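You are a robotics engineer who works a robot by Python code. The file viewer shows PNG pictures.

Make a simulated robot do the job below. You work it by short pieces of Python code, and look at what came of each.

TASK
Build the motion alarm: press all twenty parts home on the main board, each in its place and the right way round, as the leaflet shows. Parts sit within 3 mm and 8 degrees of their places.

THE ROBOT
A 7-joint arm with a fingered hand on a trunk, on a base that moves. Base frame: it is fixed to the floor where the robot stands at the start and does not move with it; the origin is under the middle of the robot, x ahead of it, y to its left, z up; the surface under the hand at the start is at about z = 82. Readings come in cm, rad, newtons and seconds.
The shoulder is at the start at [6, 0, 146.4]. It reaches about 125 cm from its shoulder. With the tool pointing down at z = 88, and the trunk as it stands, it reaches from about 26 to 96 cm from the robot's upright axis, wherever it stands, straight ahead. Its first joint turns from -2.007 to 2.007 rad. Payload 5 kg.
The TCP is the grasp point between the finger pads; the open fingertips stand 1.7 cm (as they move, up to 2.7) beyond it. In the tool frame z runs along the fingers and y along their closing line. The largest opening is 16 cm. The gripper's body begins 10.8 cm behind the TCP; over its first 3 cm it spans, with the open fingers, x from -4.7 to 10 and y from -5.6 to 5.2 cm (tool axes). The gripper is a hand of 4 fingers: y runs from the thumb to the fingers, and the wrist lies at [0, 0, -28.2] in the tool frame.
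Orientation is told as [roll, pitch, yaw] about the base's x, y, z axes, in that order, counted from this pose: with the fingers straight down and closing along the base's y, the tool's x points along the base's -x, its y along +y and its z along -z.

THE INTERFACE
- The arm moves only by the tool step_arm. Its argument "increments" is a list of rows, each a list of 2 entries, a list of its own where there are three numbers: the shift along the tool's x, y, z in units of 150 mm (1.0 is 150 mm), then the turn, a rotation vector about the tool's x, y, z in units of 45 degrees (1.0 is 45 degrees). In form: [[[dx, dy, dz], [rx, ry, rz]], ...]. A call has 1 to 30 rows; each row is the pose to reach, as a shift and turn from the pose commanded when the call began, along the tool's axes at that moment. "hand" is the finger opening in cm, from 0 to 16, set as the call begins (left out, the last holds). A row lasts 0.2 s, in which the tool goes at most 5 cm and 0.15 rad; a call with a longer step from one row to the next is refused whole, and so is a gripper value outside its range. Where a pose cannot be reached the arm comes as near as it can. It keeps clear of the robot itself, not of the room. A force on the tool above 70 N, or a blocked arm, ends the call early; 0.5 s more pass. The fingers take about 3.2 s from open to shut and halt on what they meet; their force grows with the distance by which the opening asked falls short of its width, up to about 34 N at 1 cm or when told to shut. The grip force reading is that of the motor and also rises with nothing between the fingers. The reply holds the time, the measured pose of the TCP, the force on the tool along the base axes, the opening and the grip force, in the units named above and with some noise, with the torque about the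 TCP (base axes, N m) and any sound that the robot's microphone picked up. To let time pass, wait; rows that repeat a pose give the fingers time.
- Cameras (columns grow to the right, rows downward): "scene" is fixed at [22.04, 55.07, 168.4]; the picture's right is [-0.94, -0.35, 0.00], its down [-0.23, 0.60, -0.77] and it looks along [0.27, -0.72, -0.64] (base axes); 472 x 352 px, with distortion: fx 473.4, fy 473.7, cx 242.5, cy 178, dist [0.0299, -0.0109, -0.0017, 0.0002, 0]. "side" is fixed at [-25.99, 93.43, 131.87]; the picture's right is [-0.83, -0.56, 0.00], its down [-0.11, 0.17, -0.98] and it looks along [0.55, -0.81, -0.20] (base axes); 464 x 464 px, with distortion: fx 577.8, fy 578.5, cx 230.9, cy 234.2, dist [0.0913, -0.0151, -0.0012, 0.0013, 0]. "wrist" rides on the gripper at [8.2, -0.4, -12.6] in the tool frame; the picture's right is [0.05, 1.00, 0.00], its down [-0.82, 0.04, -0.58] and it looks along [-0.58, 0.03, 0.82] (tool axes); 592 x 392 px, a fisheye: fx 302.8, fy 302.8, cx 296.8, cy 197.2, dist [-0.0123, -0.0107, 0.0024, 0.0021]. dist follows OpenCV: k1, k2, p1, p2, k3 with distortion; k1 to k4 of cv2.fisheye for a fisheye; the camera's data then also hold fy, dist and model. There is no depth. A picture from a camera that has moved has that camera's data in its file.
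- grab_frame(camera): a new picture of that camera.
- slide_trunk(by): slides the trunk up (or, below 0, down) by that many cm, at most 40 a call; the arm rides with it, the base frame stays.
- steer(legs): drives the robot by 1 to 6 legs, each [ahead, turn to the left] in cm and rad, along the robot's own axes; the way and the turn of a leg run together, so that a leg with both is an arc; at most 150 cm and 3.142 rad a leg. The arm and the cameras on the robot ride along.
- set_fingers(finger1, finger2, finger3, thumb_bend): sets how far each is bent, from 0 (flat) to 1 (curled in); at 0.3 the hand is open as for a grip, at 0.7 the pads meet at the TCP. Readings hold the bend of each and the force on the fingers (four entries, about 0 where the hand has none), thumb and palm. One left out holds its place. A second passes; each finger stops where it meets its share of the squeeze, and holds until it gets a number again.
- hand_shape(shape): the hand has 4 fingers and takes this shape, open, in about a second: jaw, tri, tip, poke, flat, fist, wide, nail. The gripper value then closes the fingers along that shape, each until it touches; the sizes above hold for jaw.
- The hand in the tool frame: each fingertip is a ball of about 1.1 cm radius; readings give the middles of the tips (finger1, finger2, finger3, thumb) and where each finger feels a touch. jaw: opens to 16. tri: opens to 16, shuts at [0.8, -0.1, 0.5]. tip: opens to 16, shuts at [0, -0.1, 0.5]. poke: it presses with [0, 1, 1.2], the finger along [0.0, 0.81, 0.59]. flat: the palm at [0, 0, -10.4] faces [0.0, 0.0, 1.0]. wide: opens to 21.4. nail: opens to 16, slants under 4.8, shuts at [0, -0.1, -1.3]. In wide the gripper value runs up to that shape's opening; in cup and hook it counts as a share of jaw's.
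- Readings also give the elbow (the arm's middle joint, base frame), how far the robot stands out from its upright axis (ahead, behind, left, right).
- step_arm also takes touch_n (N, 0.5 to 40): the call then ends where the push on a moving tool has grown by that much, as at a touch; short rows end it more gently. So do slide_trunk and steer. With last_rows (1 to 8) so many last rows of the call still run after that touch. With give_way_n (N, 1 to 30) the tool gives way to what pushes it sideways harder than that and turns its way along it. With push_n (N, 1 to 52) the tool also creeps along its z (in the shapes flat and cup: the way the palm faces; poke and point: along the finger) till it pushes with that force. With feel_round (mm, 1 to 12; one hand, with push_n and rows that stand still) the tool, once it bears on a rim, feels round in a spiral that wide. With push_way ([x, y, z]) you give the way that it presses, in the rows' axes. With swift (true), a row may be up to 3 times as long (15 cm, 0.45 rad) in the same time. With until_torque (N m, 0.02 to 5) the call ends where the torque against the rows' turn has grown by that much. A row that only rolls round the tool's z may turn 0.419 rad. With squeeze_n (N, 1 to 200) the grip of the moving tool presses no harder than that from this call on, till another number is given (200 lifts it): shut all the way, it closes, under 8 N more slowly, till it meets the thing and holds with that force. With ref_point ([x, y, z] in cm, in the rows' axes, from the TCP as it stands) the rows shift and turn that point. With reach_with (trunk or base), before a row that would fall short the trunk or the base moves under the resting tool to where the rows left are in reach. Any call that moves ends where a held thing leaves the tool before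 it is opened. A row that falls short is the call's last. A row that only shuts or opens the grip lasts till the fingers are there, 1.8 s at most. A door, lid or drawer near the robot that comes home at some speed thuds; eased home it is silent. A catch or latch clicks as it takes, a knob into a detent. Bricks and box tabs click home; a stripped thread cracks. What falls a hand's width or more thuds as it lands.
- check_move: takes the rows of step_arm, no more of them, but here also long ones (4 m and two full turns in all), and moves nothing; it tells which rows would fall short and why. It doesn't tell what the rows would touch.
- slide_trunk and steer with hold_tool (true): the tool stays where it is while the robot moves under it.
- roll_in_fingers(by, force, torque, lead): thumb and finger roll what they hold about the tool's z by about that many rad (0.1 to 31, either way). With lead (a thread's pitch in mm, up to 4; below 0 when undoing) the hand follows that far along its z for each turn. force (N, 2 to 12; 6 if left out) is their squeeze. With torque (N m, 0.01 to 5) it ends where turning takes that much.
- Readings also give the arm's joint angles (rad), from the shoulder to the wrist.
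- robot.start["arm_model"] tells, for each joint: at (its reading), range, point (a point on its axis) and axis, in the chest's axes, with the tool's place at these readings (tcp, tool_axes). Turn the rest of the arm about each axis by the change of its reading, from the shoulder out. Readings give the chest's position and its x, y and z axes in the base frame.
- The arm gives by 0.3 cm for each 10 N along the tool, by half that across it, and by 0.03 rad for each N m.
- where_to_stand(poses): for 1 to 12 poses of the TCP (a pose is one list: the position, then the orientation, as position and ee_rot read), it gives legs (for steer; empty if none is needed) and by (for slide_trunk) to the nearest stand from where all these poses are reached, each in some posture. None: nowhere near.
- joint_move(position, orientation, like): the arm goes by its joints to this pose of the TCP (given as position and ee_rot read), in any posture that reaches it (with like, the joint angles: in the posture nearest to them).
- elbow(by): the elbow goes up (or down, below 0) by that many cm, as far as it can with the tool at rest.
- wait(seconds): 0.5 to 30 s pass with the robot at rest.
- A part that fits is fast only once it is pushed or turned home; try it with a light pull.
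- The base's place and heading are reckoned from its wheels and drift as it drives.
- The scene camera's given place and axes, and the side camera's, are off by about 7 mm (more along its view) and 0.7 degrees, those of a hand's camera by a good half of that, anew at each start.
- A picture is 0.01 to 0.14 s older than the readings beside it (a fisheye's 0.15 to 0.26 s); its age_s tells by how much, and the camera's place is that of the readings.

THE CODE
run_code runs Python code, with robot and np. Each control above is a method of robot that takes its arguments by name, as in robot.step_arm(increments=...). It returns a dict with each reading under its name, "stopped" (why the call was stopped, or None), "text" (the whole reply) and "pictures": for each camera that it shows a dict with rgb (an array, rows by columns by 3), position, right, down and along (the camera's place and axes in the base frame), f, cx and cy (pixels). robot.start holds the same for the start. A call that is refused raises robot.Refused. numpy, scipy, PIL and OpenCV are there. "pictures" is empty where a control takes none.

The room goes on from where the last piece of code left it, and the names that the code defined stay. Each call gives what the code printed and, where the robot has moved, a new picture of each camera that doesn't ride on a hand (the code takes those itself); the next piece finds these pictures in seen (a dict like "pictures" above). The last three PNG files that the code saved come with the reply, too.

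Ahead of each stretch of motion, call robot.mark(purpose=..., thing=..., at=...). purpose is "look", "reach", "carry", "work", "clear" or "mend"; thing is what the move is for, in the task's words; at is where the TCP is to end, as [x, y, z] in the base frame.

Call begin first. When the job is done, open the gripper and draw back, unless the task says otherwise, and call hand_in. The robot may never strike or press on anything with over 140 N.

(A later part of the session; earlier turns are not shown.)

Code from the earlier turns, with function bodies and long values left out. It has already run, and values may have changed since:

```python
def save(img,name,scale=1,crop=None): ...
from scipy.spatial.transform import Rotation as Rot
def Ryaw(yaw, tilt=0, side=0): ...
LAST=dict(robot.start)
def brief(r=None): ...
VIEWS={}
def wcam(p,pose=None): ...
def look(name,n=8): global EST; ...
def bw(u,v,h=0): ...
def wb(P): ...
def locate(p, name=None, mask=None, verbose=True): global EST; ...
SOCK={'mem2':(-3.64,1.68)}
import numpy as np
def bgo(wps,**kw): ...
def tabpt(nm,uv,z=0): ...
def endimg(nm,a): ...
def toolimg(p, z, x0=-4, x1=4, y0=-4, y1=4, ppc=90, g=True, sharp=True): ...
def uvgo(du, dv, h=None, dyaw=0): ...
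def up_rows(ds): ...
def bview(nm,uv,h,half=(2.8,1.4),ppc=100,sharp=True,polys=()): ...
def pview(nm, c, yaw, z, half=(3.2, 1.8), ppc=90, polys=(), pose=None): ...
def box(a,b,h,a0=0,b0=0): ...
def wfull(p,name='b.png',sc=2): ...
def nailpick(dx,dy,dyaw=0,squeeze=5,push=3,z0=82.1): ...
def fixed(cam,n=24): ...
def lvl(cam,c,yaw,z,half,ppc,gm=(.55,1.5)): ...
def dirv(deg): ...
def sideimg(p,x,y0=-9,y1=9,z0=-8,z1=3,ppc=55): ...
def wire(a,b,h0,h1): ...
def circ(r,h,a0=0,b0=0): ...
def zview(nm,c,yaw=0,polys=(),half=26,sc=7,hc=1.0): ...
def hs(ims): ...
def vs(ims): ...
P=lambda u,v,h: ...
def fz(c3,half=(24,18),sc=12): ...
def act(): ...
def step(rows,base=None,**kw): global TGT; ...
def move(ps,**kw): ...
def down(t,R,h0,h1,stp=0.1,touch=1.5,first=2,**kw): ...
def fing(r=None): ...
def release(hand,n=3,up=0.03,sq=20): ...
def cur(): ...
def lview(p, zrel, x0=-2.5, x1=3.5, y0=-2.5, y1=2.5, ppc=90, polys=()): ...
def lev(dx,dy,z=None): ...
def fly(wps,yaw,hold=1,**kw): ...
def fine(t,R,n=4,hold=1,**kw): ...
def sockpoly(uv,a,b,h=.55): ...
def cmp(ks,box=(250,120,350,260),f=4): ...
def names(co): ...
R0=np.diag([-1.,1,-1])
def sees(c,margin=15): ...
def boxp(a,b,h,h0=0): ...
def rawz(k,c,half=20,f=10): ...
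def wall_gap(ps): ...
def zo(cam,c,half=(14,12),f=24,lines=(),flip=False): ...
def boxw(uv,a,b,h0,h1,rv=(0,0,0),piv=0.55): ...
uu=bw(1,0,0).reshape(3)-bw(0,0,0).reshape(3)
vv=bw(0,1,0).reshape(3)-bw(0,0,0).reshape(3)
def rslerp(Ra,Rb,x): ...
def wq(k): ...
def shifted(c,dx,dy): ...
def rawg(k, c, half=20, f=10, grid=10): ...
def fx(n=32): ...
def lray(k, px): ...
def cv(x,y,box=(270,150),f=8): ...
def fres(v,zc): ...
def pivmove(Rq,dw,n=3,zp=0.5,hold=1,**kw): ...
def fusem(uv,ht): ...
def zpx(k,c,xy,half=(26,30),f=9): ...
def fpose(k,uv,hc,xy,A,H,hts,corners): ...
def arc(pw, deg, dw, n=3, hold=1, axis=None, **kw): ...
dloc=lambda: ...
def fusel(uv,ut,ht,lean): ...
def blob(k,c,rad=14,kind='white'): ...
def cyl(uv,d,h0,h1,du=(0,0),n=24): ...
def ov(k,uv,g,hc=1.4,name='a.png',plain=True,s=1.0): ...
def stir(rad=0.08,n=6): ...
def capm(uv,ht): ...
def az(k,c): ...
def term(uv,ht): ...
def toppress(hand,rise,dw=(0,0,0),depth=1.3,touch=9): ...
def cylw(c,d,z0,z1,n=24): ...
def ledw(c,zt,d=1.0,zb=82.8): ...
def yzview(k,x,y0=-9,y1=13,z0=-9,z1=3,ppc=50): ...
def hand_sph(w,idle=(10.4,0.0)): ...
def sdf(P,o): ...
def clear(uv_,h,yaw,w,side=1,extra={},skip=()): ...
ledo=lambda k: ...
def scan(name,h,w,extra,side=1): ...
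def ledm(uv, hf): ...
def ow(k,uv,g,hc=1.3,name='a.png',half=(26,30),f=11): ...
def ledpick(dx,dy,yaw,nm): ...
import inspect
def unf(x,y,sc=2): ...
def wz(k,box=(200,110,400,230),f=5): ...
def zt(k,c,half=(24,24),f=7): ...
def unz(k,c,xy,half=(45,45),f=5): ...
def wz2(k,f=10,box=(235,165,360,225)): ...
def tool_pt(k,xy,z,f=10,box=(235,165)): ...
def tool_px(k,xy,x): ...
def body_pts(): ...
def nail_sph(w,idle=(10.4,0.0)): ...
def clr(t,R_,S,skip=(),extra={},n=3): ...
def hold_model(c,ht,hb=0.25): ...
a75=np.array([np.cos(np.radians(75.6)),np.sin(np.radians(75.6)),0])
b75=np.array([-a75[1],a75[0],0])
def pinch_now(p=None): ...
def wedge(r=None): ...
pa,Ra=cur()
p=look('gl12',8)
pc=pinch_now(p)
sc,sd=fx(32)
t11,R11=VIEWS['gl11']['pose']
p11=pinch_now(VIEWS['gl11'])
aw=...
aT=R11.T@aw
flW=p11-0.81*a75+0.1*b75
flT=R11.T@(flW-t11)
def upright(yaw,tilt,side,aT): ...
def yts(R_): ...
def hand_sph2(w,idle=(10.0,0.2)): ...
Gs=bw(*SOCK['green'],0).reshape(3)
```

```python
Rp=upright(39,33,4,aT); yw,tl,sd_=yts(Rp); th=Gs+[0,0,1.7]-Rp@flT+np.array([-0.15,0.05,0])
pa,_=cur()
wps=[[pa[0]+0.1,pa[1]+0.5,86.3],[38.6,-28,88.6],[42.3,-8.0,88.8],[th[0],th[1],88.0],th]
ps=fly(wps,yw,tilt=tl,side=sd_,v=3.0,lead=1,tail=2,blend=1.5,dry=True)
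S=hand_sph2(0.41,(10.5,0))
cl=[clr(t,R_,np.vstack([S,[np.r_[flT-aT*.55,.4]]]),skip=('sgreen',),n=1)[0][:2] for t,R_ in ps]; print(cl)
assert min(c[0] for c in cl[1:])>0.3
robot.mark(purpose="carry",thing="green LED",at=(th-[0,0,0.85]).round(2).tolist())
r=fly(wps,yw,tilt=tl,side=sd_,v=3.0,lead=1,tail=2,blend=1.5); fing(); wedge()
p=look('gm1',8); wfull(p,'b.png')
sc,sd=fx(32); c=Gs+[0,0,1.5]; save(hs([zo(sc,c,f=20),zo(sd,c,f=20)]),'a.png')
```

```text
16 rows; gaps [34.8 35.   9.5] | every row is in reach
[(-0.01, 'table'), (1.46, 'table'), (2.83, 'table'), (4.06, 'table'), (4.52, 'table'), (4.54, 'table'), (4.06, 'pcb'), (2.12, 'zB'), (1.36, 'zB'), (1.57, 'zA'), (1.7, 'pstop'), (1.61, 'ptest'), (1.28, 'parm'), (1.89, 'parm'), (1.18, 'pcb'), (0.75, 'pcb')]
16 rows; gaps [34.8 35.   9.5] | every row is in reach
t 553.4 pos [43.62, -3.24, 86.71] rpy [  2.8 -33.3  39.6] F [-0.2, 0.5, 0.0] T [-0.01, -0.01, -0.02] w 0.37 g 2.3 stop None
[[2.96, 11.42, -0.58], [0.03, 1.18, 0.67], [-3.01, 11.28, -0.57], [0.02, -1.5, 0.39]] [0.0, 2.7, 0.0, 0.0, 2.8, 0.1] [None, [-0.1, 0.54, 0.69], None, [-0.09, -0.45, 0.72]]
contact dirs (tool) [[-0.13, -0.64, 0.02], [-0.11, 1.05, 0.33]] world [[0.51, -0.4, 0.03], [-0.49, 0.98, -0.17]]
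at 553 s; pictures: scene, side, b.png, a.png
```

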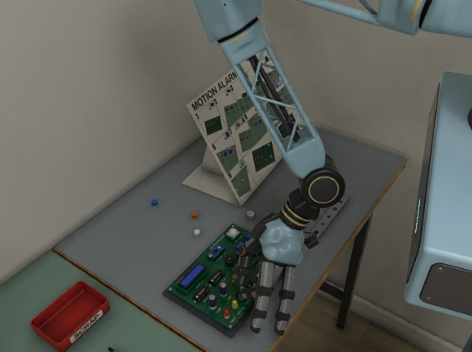

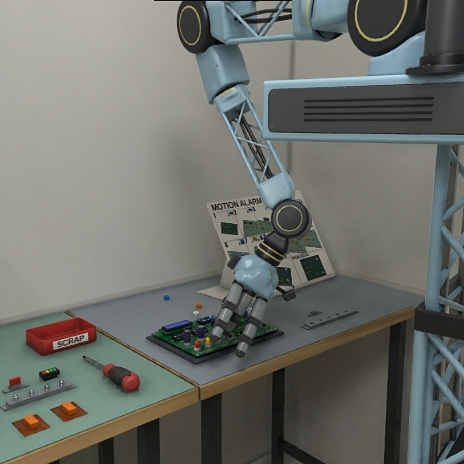

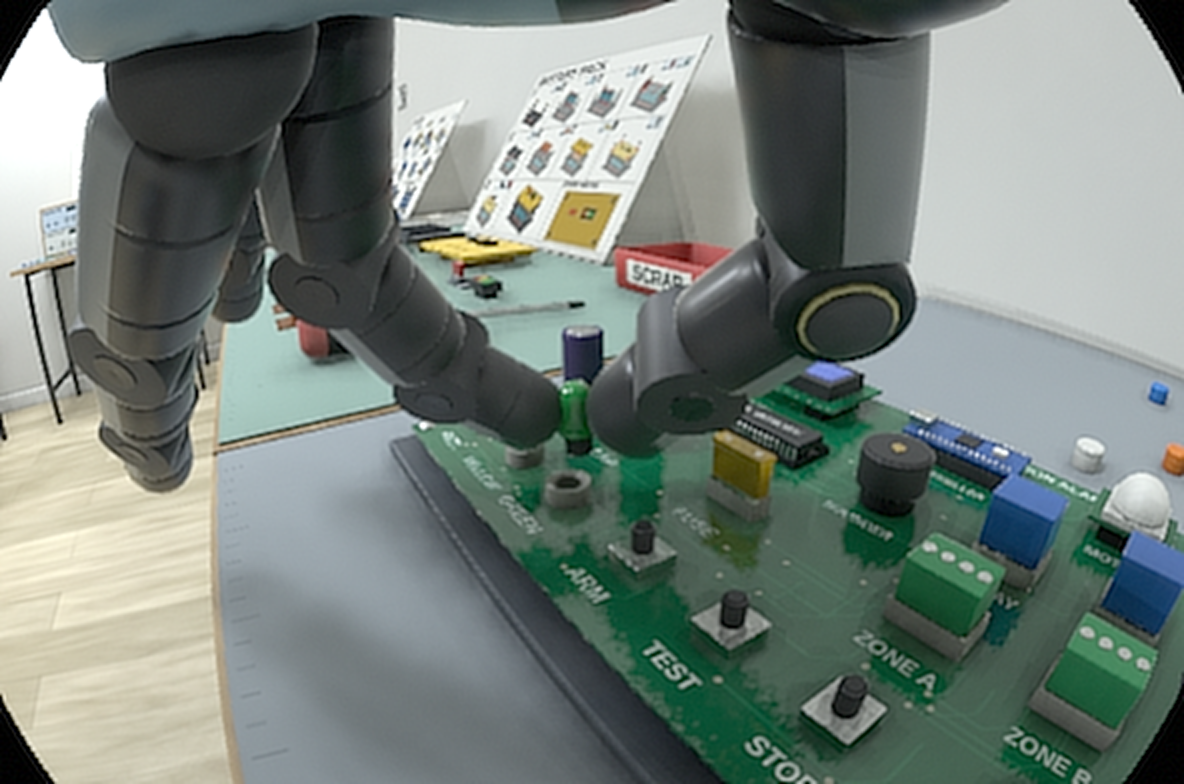

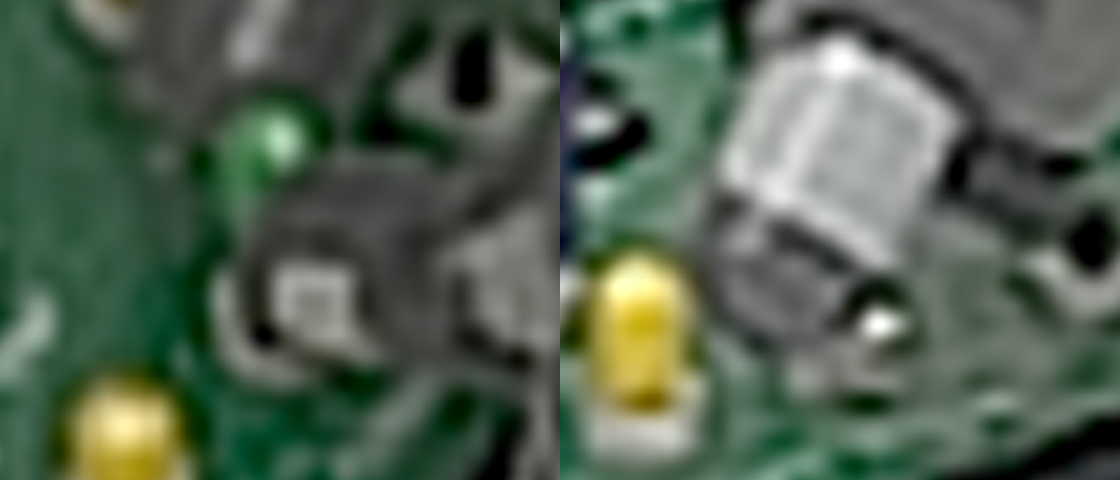

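```python
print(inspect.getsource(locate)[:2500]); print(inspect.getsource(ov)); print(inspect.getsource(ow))
p=VIEWS['gm1']; print(p['pose'][0].round(2), np.round(yts(p['pose'][1]),1))
pose_raw=p['pose']
locate(p)
print(p['pose'][0].round(2),np.round(yts(p['pose'][1]),1))
def ledmodel(fl,a):
    e1=np.cross(a,[0.3,0.5,0.8]); e1/=np.linalg.norm(e1); e2=np.cross(a,e1); th=np.linspace(0,2*np.pi,33)
    ring=lambda s,r: fl+a*s+np.outer(np.cos(th),e1)*r+np.outer(np.sin(th),e2)*r
    return [ring(0,.54),ring(-.55,.35),ring(1.02,.475),ring(1.35,.34),np.array([fl-a*.55,fl+a*1.5])]
def show(k,flT,aT,name='a.png',fixedcams=None):
    p=VIEWS[k]; t,R_=p['pose']; fl=t+R_@flT; a=R_@aT
    print('flange uvh',wb(fl).round(2),'plug end',wb(fl-.55*a).round(2),'axis uv',(a@uu).round(3),(a@vv).round(3))
    L=[ledmodel(fl,a),cyl(SOCK['green'],1.4,0,.55)[:2]+cyl(SOCK['green'],.74,.55,.55)[:1]]
    c=(fl+Gs+[0,0,.55])/2+[0,0,.3]
    ims=[zo(wcam(p),c,(24,38),11,flip=True),zo(wcam(p),c,(24,38),11,lines=L,flip=True)]
    save(hs(ims),name)
    if fixedcams: save(hs([zo(cm,c,(12,14),28,lines=L) for cm in fixedcams]),'b.png')
show('gm1',flT,aT,fixedcams=(sc,sd))
```

```text
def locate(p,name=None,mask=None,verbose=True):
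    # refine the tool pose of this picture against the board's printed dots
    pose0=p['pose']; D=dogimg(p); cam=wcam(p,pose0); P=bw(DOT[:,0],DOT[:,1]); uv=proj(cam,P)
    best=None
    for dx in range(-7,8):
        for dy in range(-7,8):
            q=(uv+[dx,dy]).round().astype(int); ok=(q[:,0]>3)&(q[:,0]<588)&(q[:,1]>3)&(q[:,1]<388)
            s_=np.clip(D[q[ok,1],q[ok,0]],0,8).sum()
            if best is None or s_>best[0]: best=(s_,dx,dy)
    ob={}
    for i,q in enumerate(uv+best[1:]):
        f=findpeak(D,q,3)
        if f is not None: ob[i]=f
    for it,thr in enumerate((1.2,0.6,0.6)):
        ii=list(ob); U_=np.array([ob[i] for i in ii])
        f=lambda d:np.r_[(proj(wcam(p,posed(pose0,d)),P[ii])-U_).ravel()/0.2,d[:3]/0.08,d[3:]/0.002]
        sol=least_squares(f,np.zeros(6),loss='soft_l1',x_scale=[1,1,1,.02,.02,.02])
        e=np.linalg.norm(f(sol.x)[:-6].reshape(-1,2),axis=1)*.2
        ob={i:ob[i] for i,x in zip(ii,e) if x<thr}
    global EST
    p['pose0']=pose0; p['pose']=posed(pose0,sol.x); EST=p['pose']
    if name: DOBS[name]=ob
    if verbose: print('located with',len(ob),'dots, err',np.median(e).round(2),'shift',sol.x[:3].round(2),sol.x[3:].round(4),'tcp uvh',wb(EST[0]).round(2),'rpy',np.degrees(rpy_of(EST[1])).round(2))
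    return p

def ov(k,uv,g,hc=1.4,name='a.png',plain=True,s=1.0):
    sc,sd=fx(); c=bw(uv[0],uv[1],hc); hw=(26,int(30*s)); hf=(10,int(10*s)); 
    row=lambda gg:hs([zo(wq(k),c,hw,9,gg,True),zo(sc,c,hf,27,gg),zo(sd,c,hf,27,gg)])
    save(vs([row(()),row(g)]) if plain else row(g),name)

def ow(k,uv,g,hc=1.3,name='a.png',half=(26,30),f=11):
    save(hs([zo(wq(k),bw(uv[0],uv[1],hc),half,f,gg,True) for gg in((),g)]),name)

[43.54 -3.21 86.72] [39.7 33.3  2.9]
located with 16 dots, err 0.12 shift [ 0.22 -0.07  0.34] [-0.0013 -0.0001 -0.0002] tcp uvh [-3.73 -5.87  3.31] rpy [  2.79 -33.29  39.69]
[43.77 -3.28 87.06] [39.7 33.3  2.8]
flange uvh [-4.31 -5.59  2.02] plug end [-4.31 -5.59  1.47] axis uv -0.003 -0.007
at 553 s; pictures: a.png, b.png
```

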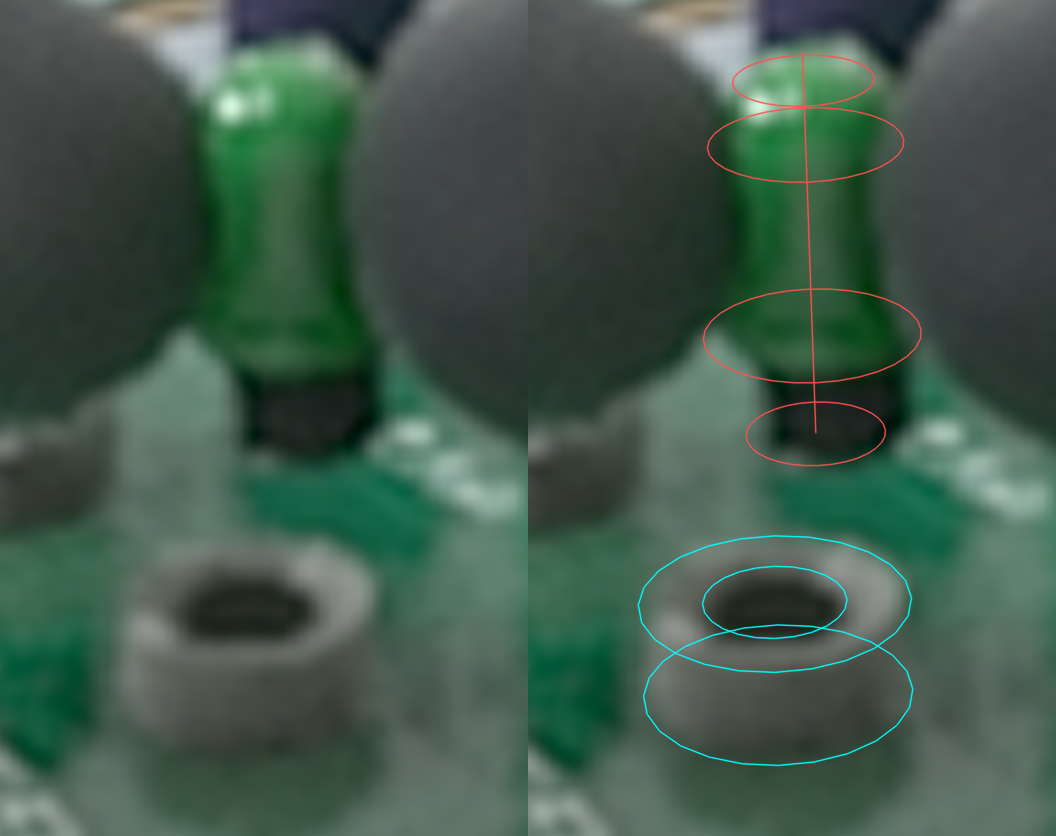

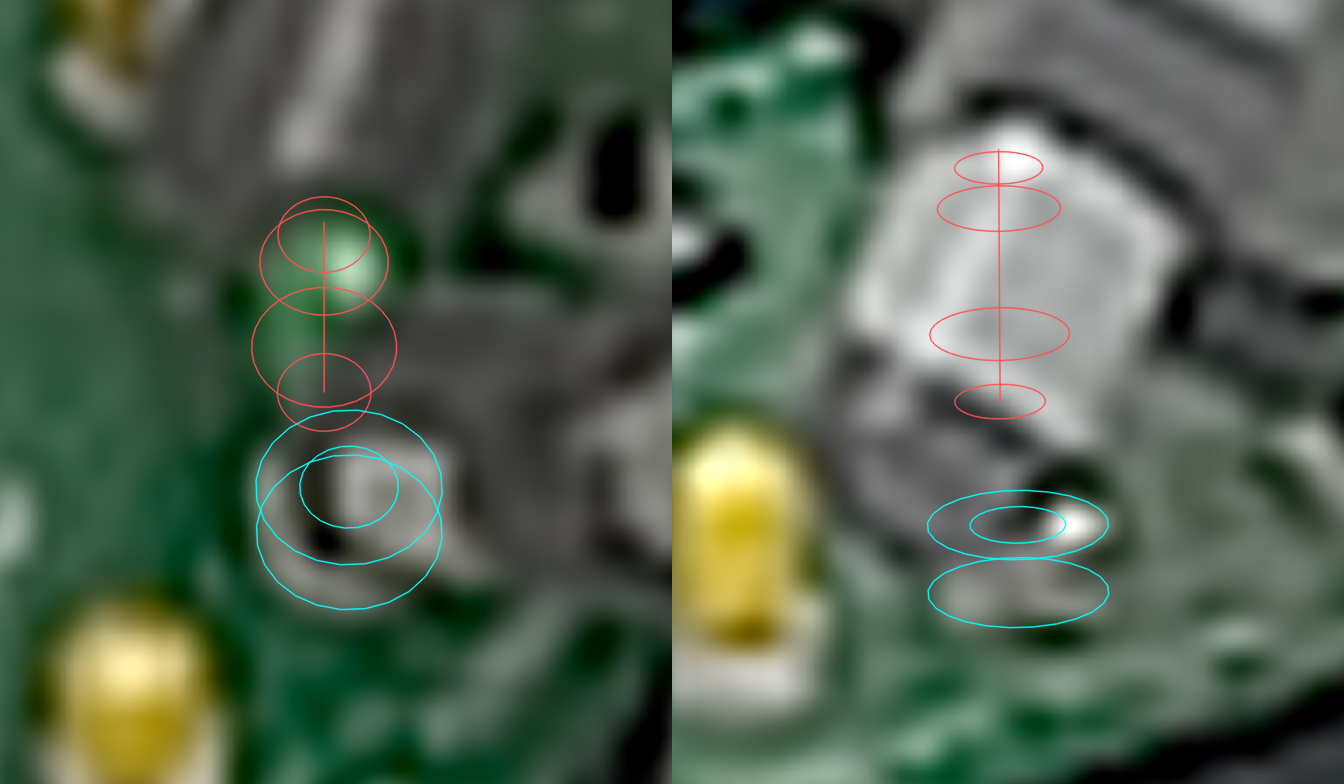

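```python
t,R_=act()
yT=np.array([0,1.,0])
flT2=flT-0.075*yT; aT2=aT+0.04*yT; aT2/=np.linalg.norm(aT2)
def aimplug(h,R_,off=(0,0)):
    return bw(SOCK['green'][0]+off[0],SOCK['green'][1]+off[1],h).reshape(3)-R_@(flT2-.55*aT2)
tq=aimplug(0.75,R_); print((tq-t).round(2))
r=down(tq,R_,tq[2]+0.3,tq[2]-0.001,stp=0.1,touch=1.5,first=3); wedge()
p=look('gm2',8); locate(p); sc,sd=fx(32)
show('gm2',flT2,aT2,fixedcams=(sc,sd))
```

```text
[-0.3   0.17 -0.72]
t 555.0 pos [43.19, -3.22, 86.06] rpy [  2.9 -33.3  39.6] F [0.1, 0.4, -0.4] T [0.01, 0.01, 0.01] w 0.37 g 2.3 stop None
[0.1, 2.8, 0.1, 0.0, 2.7, 0.0] [None, [-0.11, 0.49, 0.73], None, [-0.1, -0.51, 0.73]]
contact dirs (tool) [[-0.14, -0.69, 0.06], [-0.12, 0.99, 0.34]] world [[0.57, -0.42, -0.0], [-0.44, 0.94, -0.18]]
located with 10 dots, err 0.12 shift [0.31 0.05 0.1 ] [-0.0002 -0.0008  0.0008] tcp uvh [-3.83 -6.17  2.43] rpy [  2.87 -33.36  39.73]
flange uvh [-4.38 -5.84  1.14] plug end [-4.37 -5.82  0.59] axis uv -0.024 -0.039
at 555 s; pictures: scene, side, a.png, b.png
```

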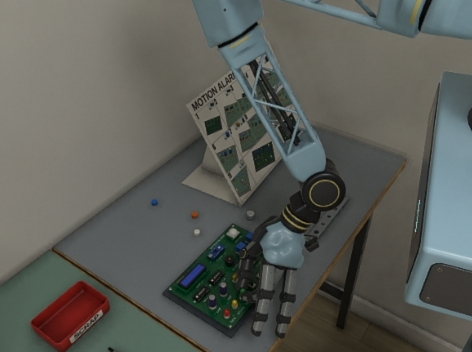

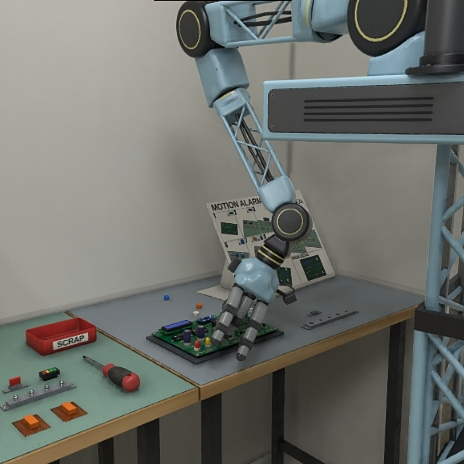

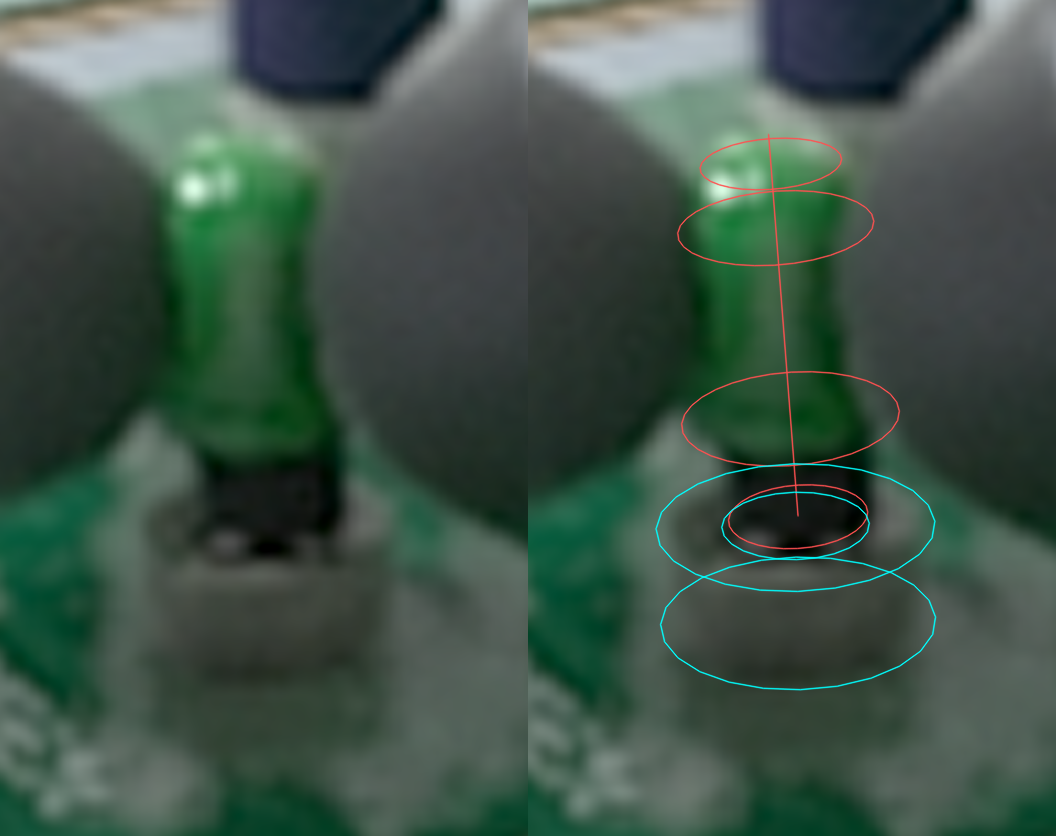

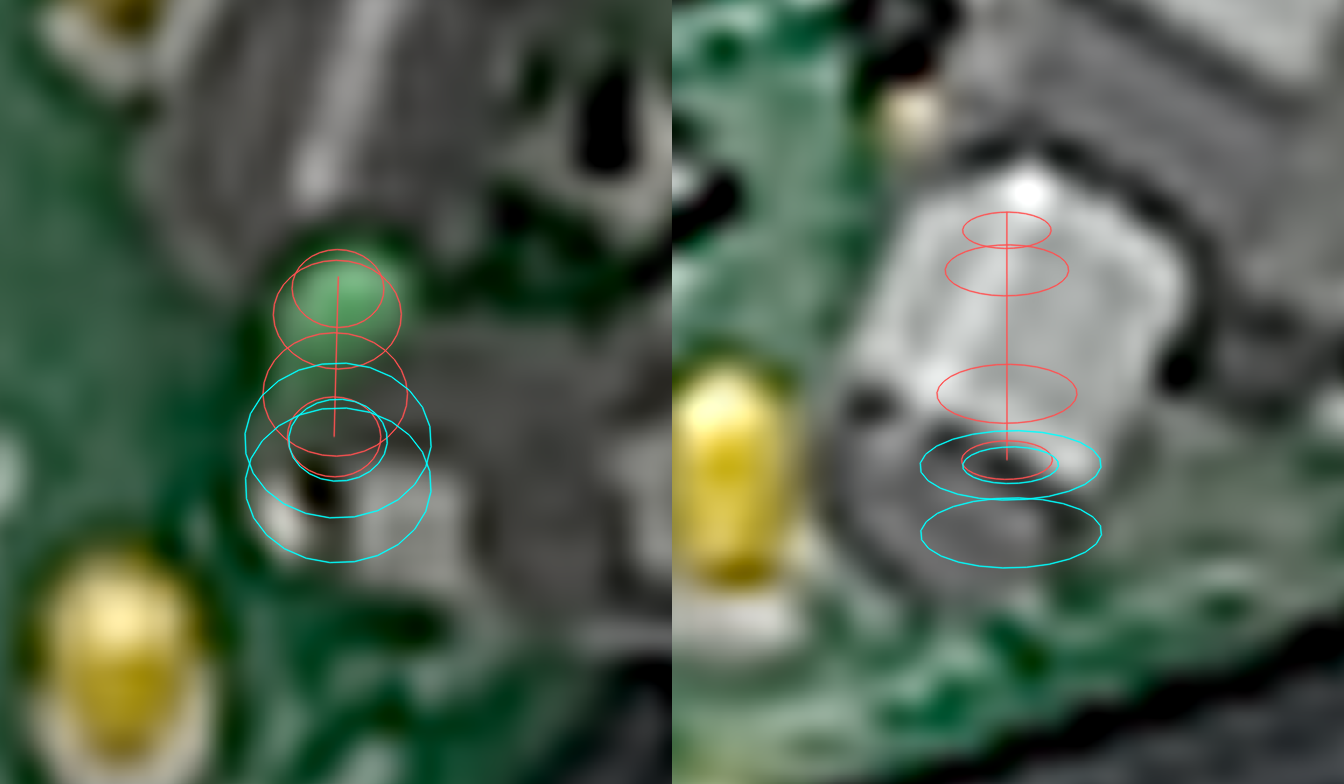

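```python
t,R_=act()
robot.mark(purpose="work",thing="green LED",at=(t-[0,0,0.5]).round(2).tolist())
tq=aimplug(0.0,R_); print((tq-t).round(2))
r=down(tq,R_,t[2]-0.03,tq[2]-0.05,stp=0.06,touch=1.5,first=1); wedge()
p=look('gm3',8); locate(p); sc,sd=fx(32)
show('gm3',flT2,aT2,fixedcams=(sc,sd))
```

```text
[-0.03 -0.01 -0.59]
t 556.3 pos [43.29, -3.07, 85.98] rpy [  2.9 -33.3  39.6] F [-0.1, 1.0, 1.8] T [-0.01, -0.01, 0.01] w 0.37 g 2.8 stop stopped in row 4: the force on the tool changed by as much as was asked; the commanded pose now lies on the row's line, as far along as the tool got
[0.0, 3.1, 0.1, 0.0, 2.9, 0.1] [None, [-0.07, 0.52, 0.65], None, [-0.14, -0.45, 0.77]]
contact dirs (tool) [[-0.1, -0.66, -0.02], [-0.16, 1.05, 0.38]] world [[0.49, -0.45, 0.04], [-0.44, 1.02, -0.19]]
located with 17 dots, err 0.18 shift [0.25 0.01 0.06] [-0.0002 -0.0001  0.0011] tcp uvh [-3.82 -6.15  2.29] rpy [  2.9  -33.27  39.7 ]
flange uvh [-4.37 -5.82  1.  ] plug end [-4.35 -5.8   0.45] axis uv -0.025 -0.038
at 556 s; pictures: scene, side, a.png, b.png
```

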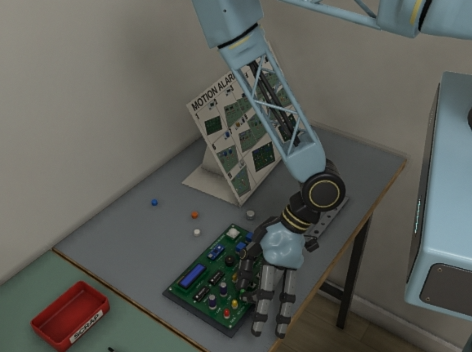

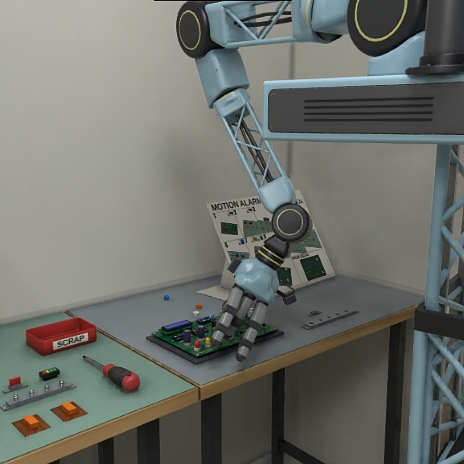

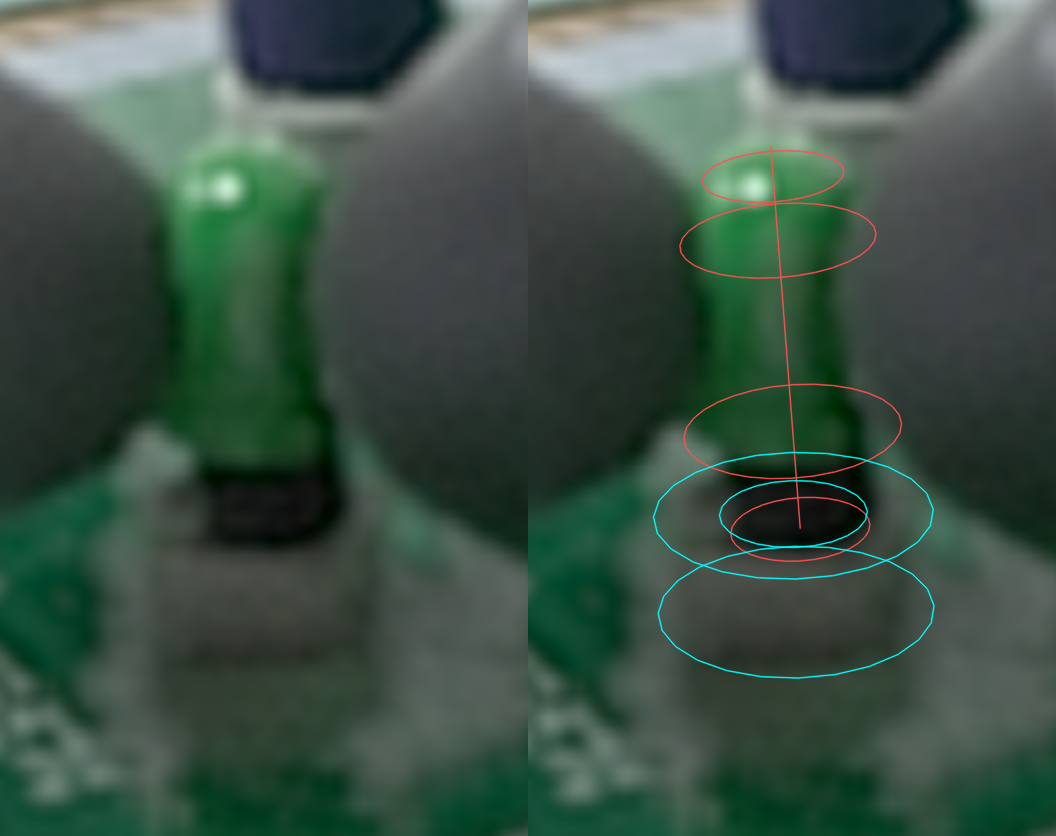

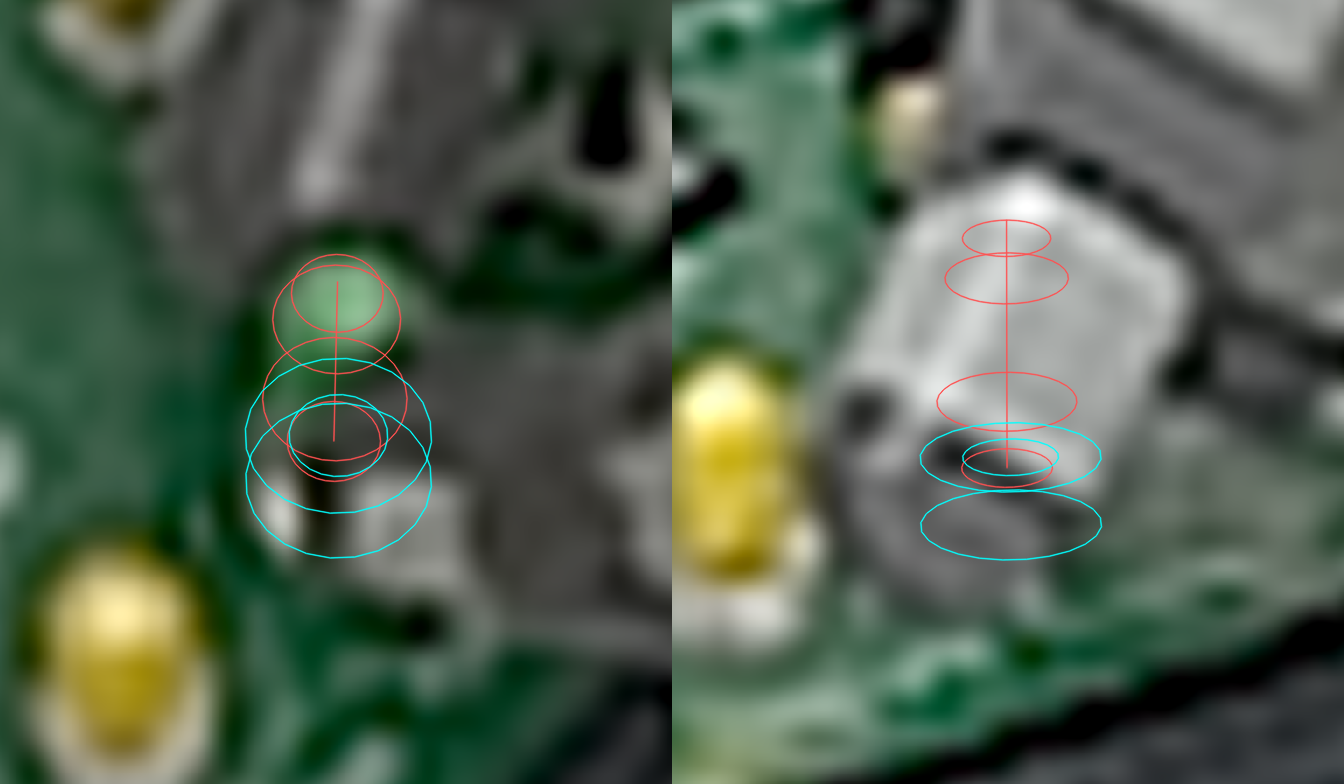

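```python
pa,Ra=cur(); Rl=Ryaw(39.7)
offs=[(0,0.05),(0,0.09),(0.06,0.09),(0,0.14),(-0.06,0.09),(0,0.07),(0,0.08)]
rows=[[(Ra.T@(Rl@np.array([x,y,0.]))/15).tolist(),[0,0,0]] for x,y in offs]
r=step(rows,push_n=3,push_way=(Ra.T@[0,0,-1.]).tolist()); brief(); fing(); wedge()
p=look('gm4',8); locate(p); sc,sd=fx(32)
show('gm4',flT2,aT2,fixedcams=(sc,sd))
```

```text
t 557.8 pos [43.32, -3.15, 85.98] rpy [  2.8 -33.3  39.8] F [-0.1, 1.0, 2.2] T [-0.02, -0.02, 0.01] w 0.37 g 2.1 stop None
[[2.96, 11.42, -0.58], [0.03, 1.18, 0.67], [-3.01, 11.28, -0.57], [0.02, -1.5, 0.39]] [0.1, 2.8, 0.0, 0.0, 3.4, 0.0] [None, [-0.1, 0.51, 0.72], None, [-0.06, -0.56, 0.76]]
contact dirs (tool) [[-0.13, -0.67, 0.05], [-0.08, 0.94, 0.37]] world [[0.55, -0.41, 0.0], [-0.42, 0.89, -0.23]]
located with 14 dots, err 0.14 shift [ 0.26  0.02 -0.01] [ 0.0009 -0.0007  0.0006] tcp uvh [-3.87 -6.22  2.18] rpy [  2.91 -33.43  39.74]
flange uvh [-4.42 -5.89  0.89] plug end [-4.41 -5.87  0.34] axis uv -0.022 -0.04
at 558 s; pictures: scene, side, a.png, b.png
```

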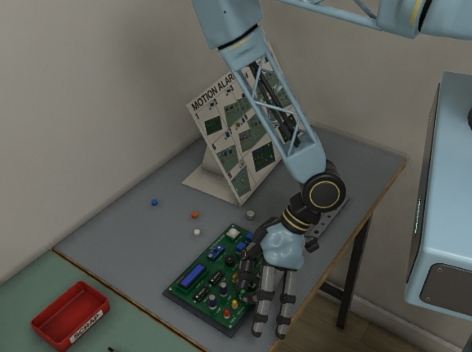

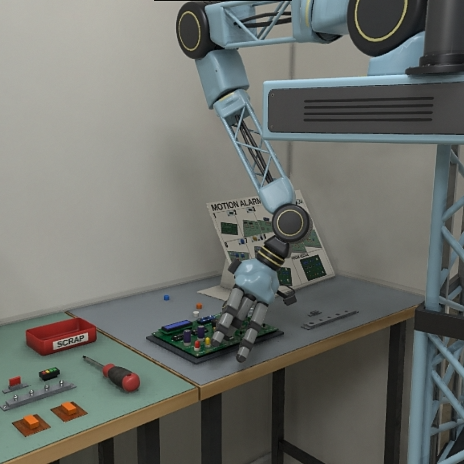

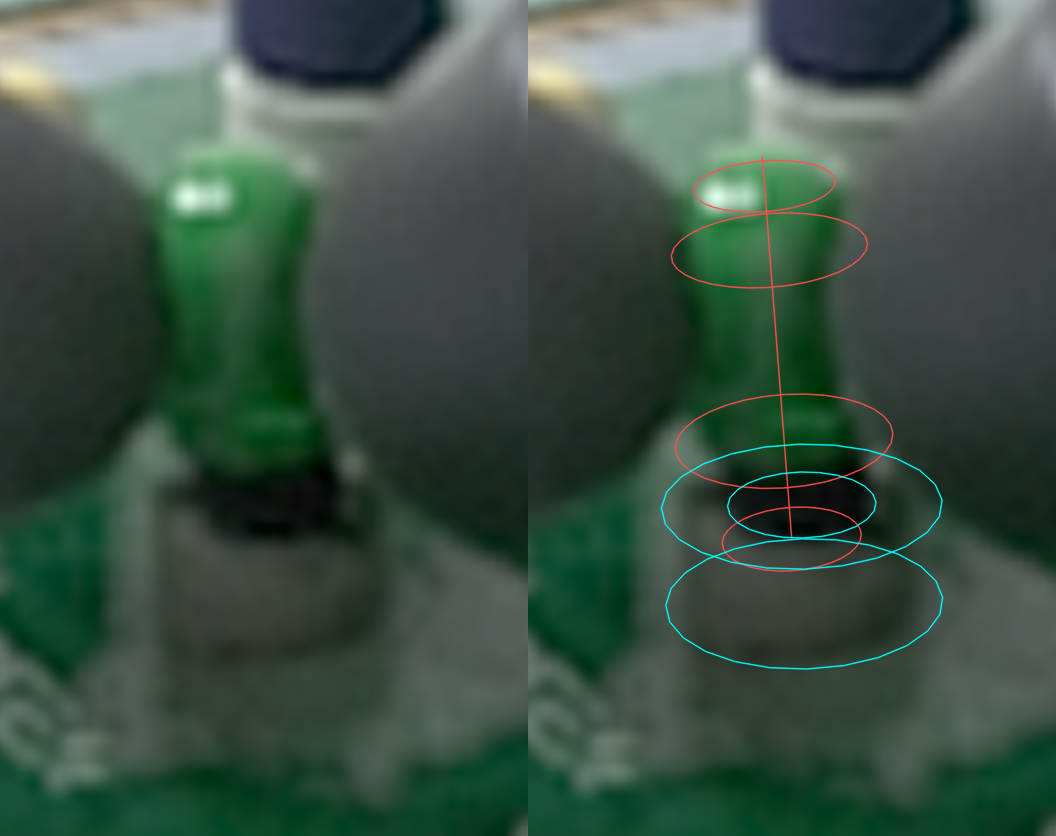

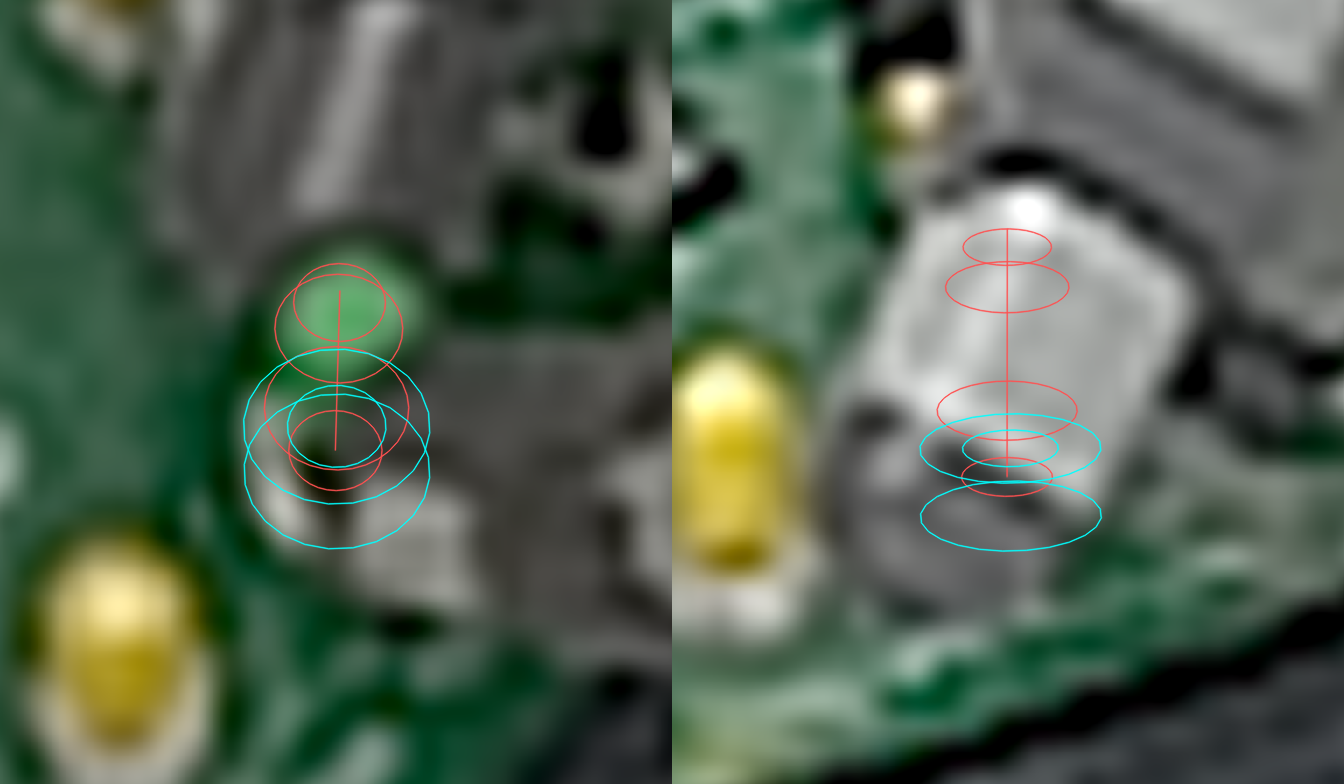

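```python
pa,Ra=cur()
offs=[(0,-0.02),(0.05,-0.03),(0,-0.07),(-0.05,-0.03),(0,0.01),(0,-0.03)]
rows=[[(Ra.T@(Rl@np.array([x,y,0.]))/15).tolist(),[0,0,0]] for x,y in offs]
r=step(rows,hand=0.1,squeeze_n=3.2,push_n=5,push_way=(Ra.T@[0,0,-1.]).tolist()); brief(); fing(); wedge()
p=look('gm5',8); locate(p); sc,sd=fx(32)
show('gm5',flT2,aT2,fixedcams=(sc,sd))
```

```text
t 559.2 pos [43.25, -3.08, 85.6] rpy [  2.8 -33.3  39.8] F [0.5, 0.0, 3.3] T [-0.02, -0.06, -0.02] w 0.41 g 3.2 stop None
[[3.0, 10.96, -0.34], [-0.02, 1.21, 0.6], [-2.98, 10.92, -0.26], [0.02, -1.5, 0.39]] [0.1, 4.0, 0.1, 0.0, 7.8, 0.1] [None, [-0.06, 0.43, 0.67], None, [0.34, -1.12, 1.24]]
contact dirs (tool) [[-0.04, -0.78, 0.07], [0.32, 0.38, 0.85]] world [[0.57, -0.54, -0.07], [-0.12, 0.44, -0.87]]
located with 14 dots, err 0.16 shift [0.24 0.06 0.1 ] [-0.0006 -0.0014  0.    ] tcp uvh [-3.91 -6.2   1.99] rpy [  2.74 -33.38  39.79]
flange uvh [-4.46 -5.87  0.69] plug end [-4.44 -5.84  0.15] axis uv -0.025 -0.041
at 559 s; pictures: scene, side, a.png, b.png
```

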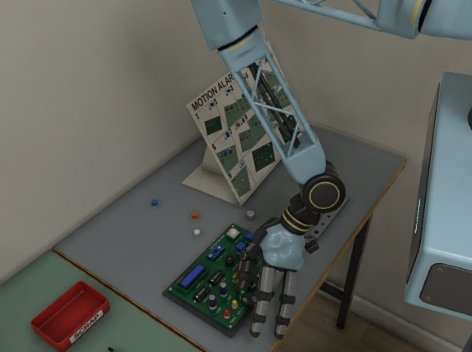

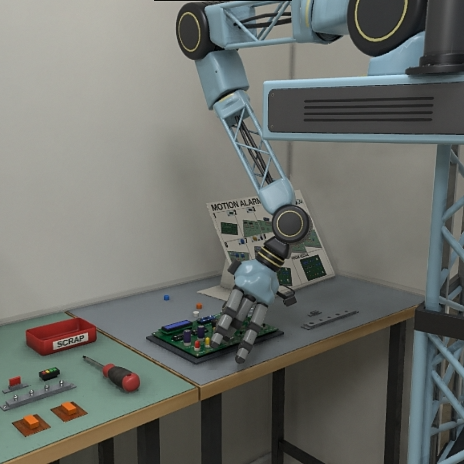

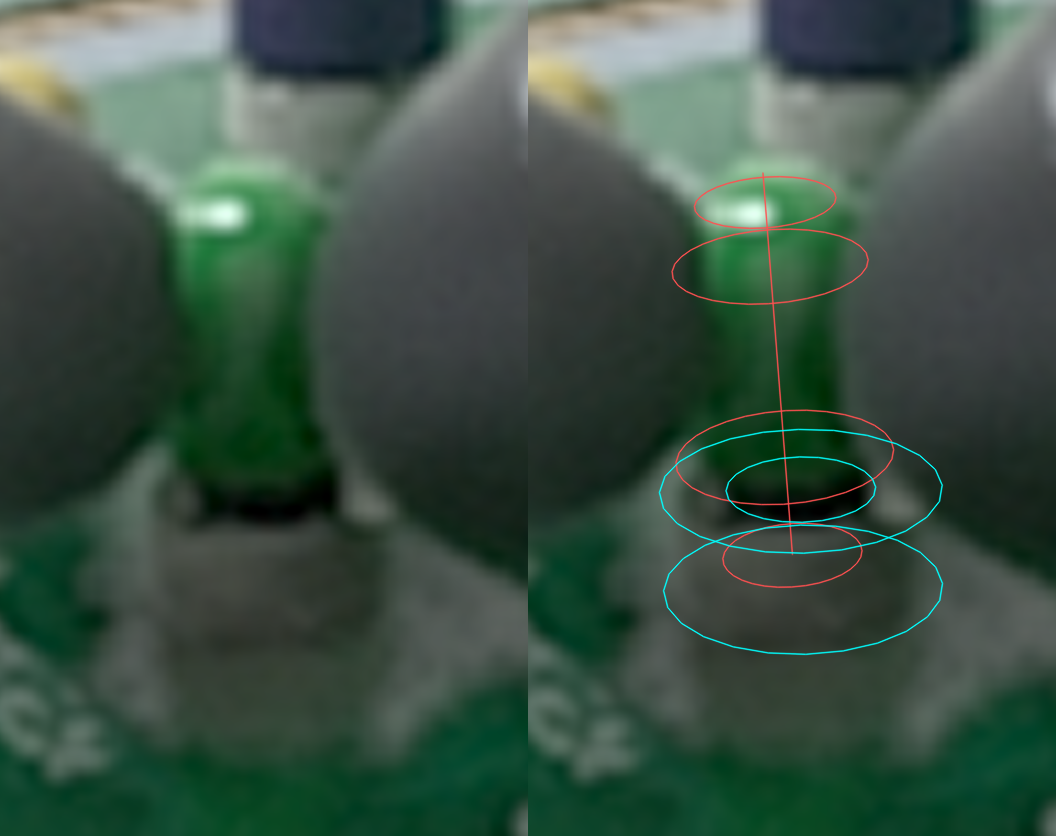

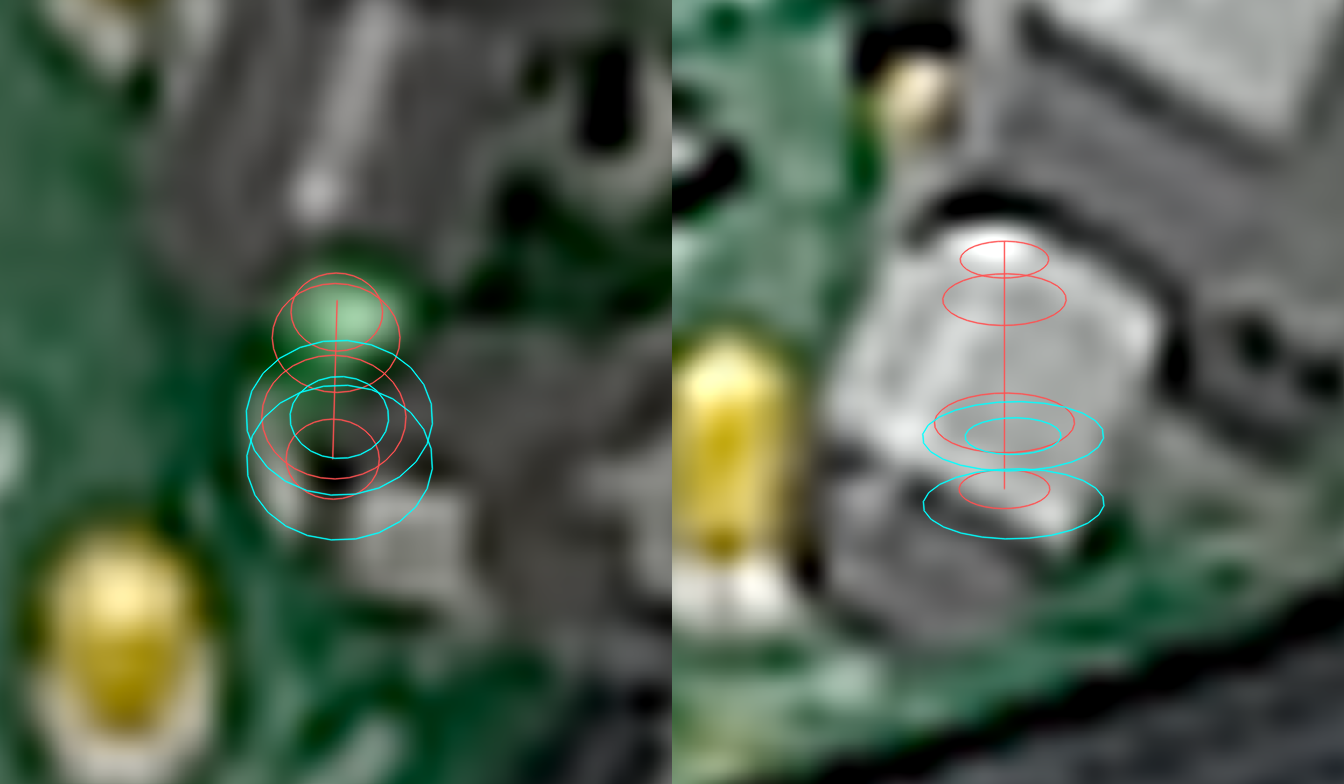

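```python
pa,Ra=cur()
r=move([(pa+[0,0,d],Ra) for d in (0.12,0.18,0.22)],hand=1.4,squeeze_n=20); fing()
assert max(r['finger forces'])<1.0
Rv=Ryaw(40,0,3); top=bw(*SOCK['green'],4.15).reshape(3)
pa,Ra=cur(); pv0=pa+Ra@[0,0,.55]; pv1=top+Rv@[0,0,.55]
ps=[]
for fz_,fr in zip((0.25,0.55,0.8,0.95,1,1),(0.05,0.25,0.5,0.75,0.95,1)):
    R_=rslerp(Ra,Rv,fr); q=pv0+(pv1-pv0)*np.array([fr,fr,fz_]); ps.append((q-R_@[0,0,.55],R_))
r=move(ps); fing()
p=look('gm6',8); locate(p); sc,sd=fx(32)
g=[ledm(SOCK['green'],0.75)]
ov('gm6',SOCK['green'],g,hc=1.6)
```

```text
t 560.3 pos [43.17, -3.05, 85.92] rpy [  2.8 -33.2  39.7] F [0.0, 0.5, -0.2] T [-0.04, -0.01, 0.01] w 1.11 g 0.1 stop None
[[2.95, 10.96, -0.38], [0.11, 1.67, 0.68], [-2.96, 11.01, -0.32], [0.0, -1.92, 0.36]] [0.0, 0.1, 0.0, 0.1, 0.1, 0.0] None
t 562.0 pos [43.79, -2.74, 87.87] rpy [ 2.9 -0.5 39.9] F [-0.7, 0.8, 0.4] T [0.03, 0.02, 0.0] w 1.21 g 0.2 stop None
[[3.01, 11.82, -0.83], [-0.04, 1.88, 0.73], [-3.03, 12.52, -1.49], [0.0, -2.04, 0.47]] [0.1, 0.0, 0.0, 0.0, 0.0, 0.0] None
located with 25 dots, err 0.11 shift [ 0.3  -0.06 -0.05] [ 0.0026 -0.0008  0.0001] tcp uvh [-4.38 -5.65  4.05] rpy [ 3.01 -0.55 39.89]
at 562 s; pictures: scene, side, a.png
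```

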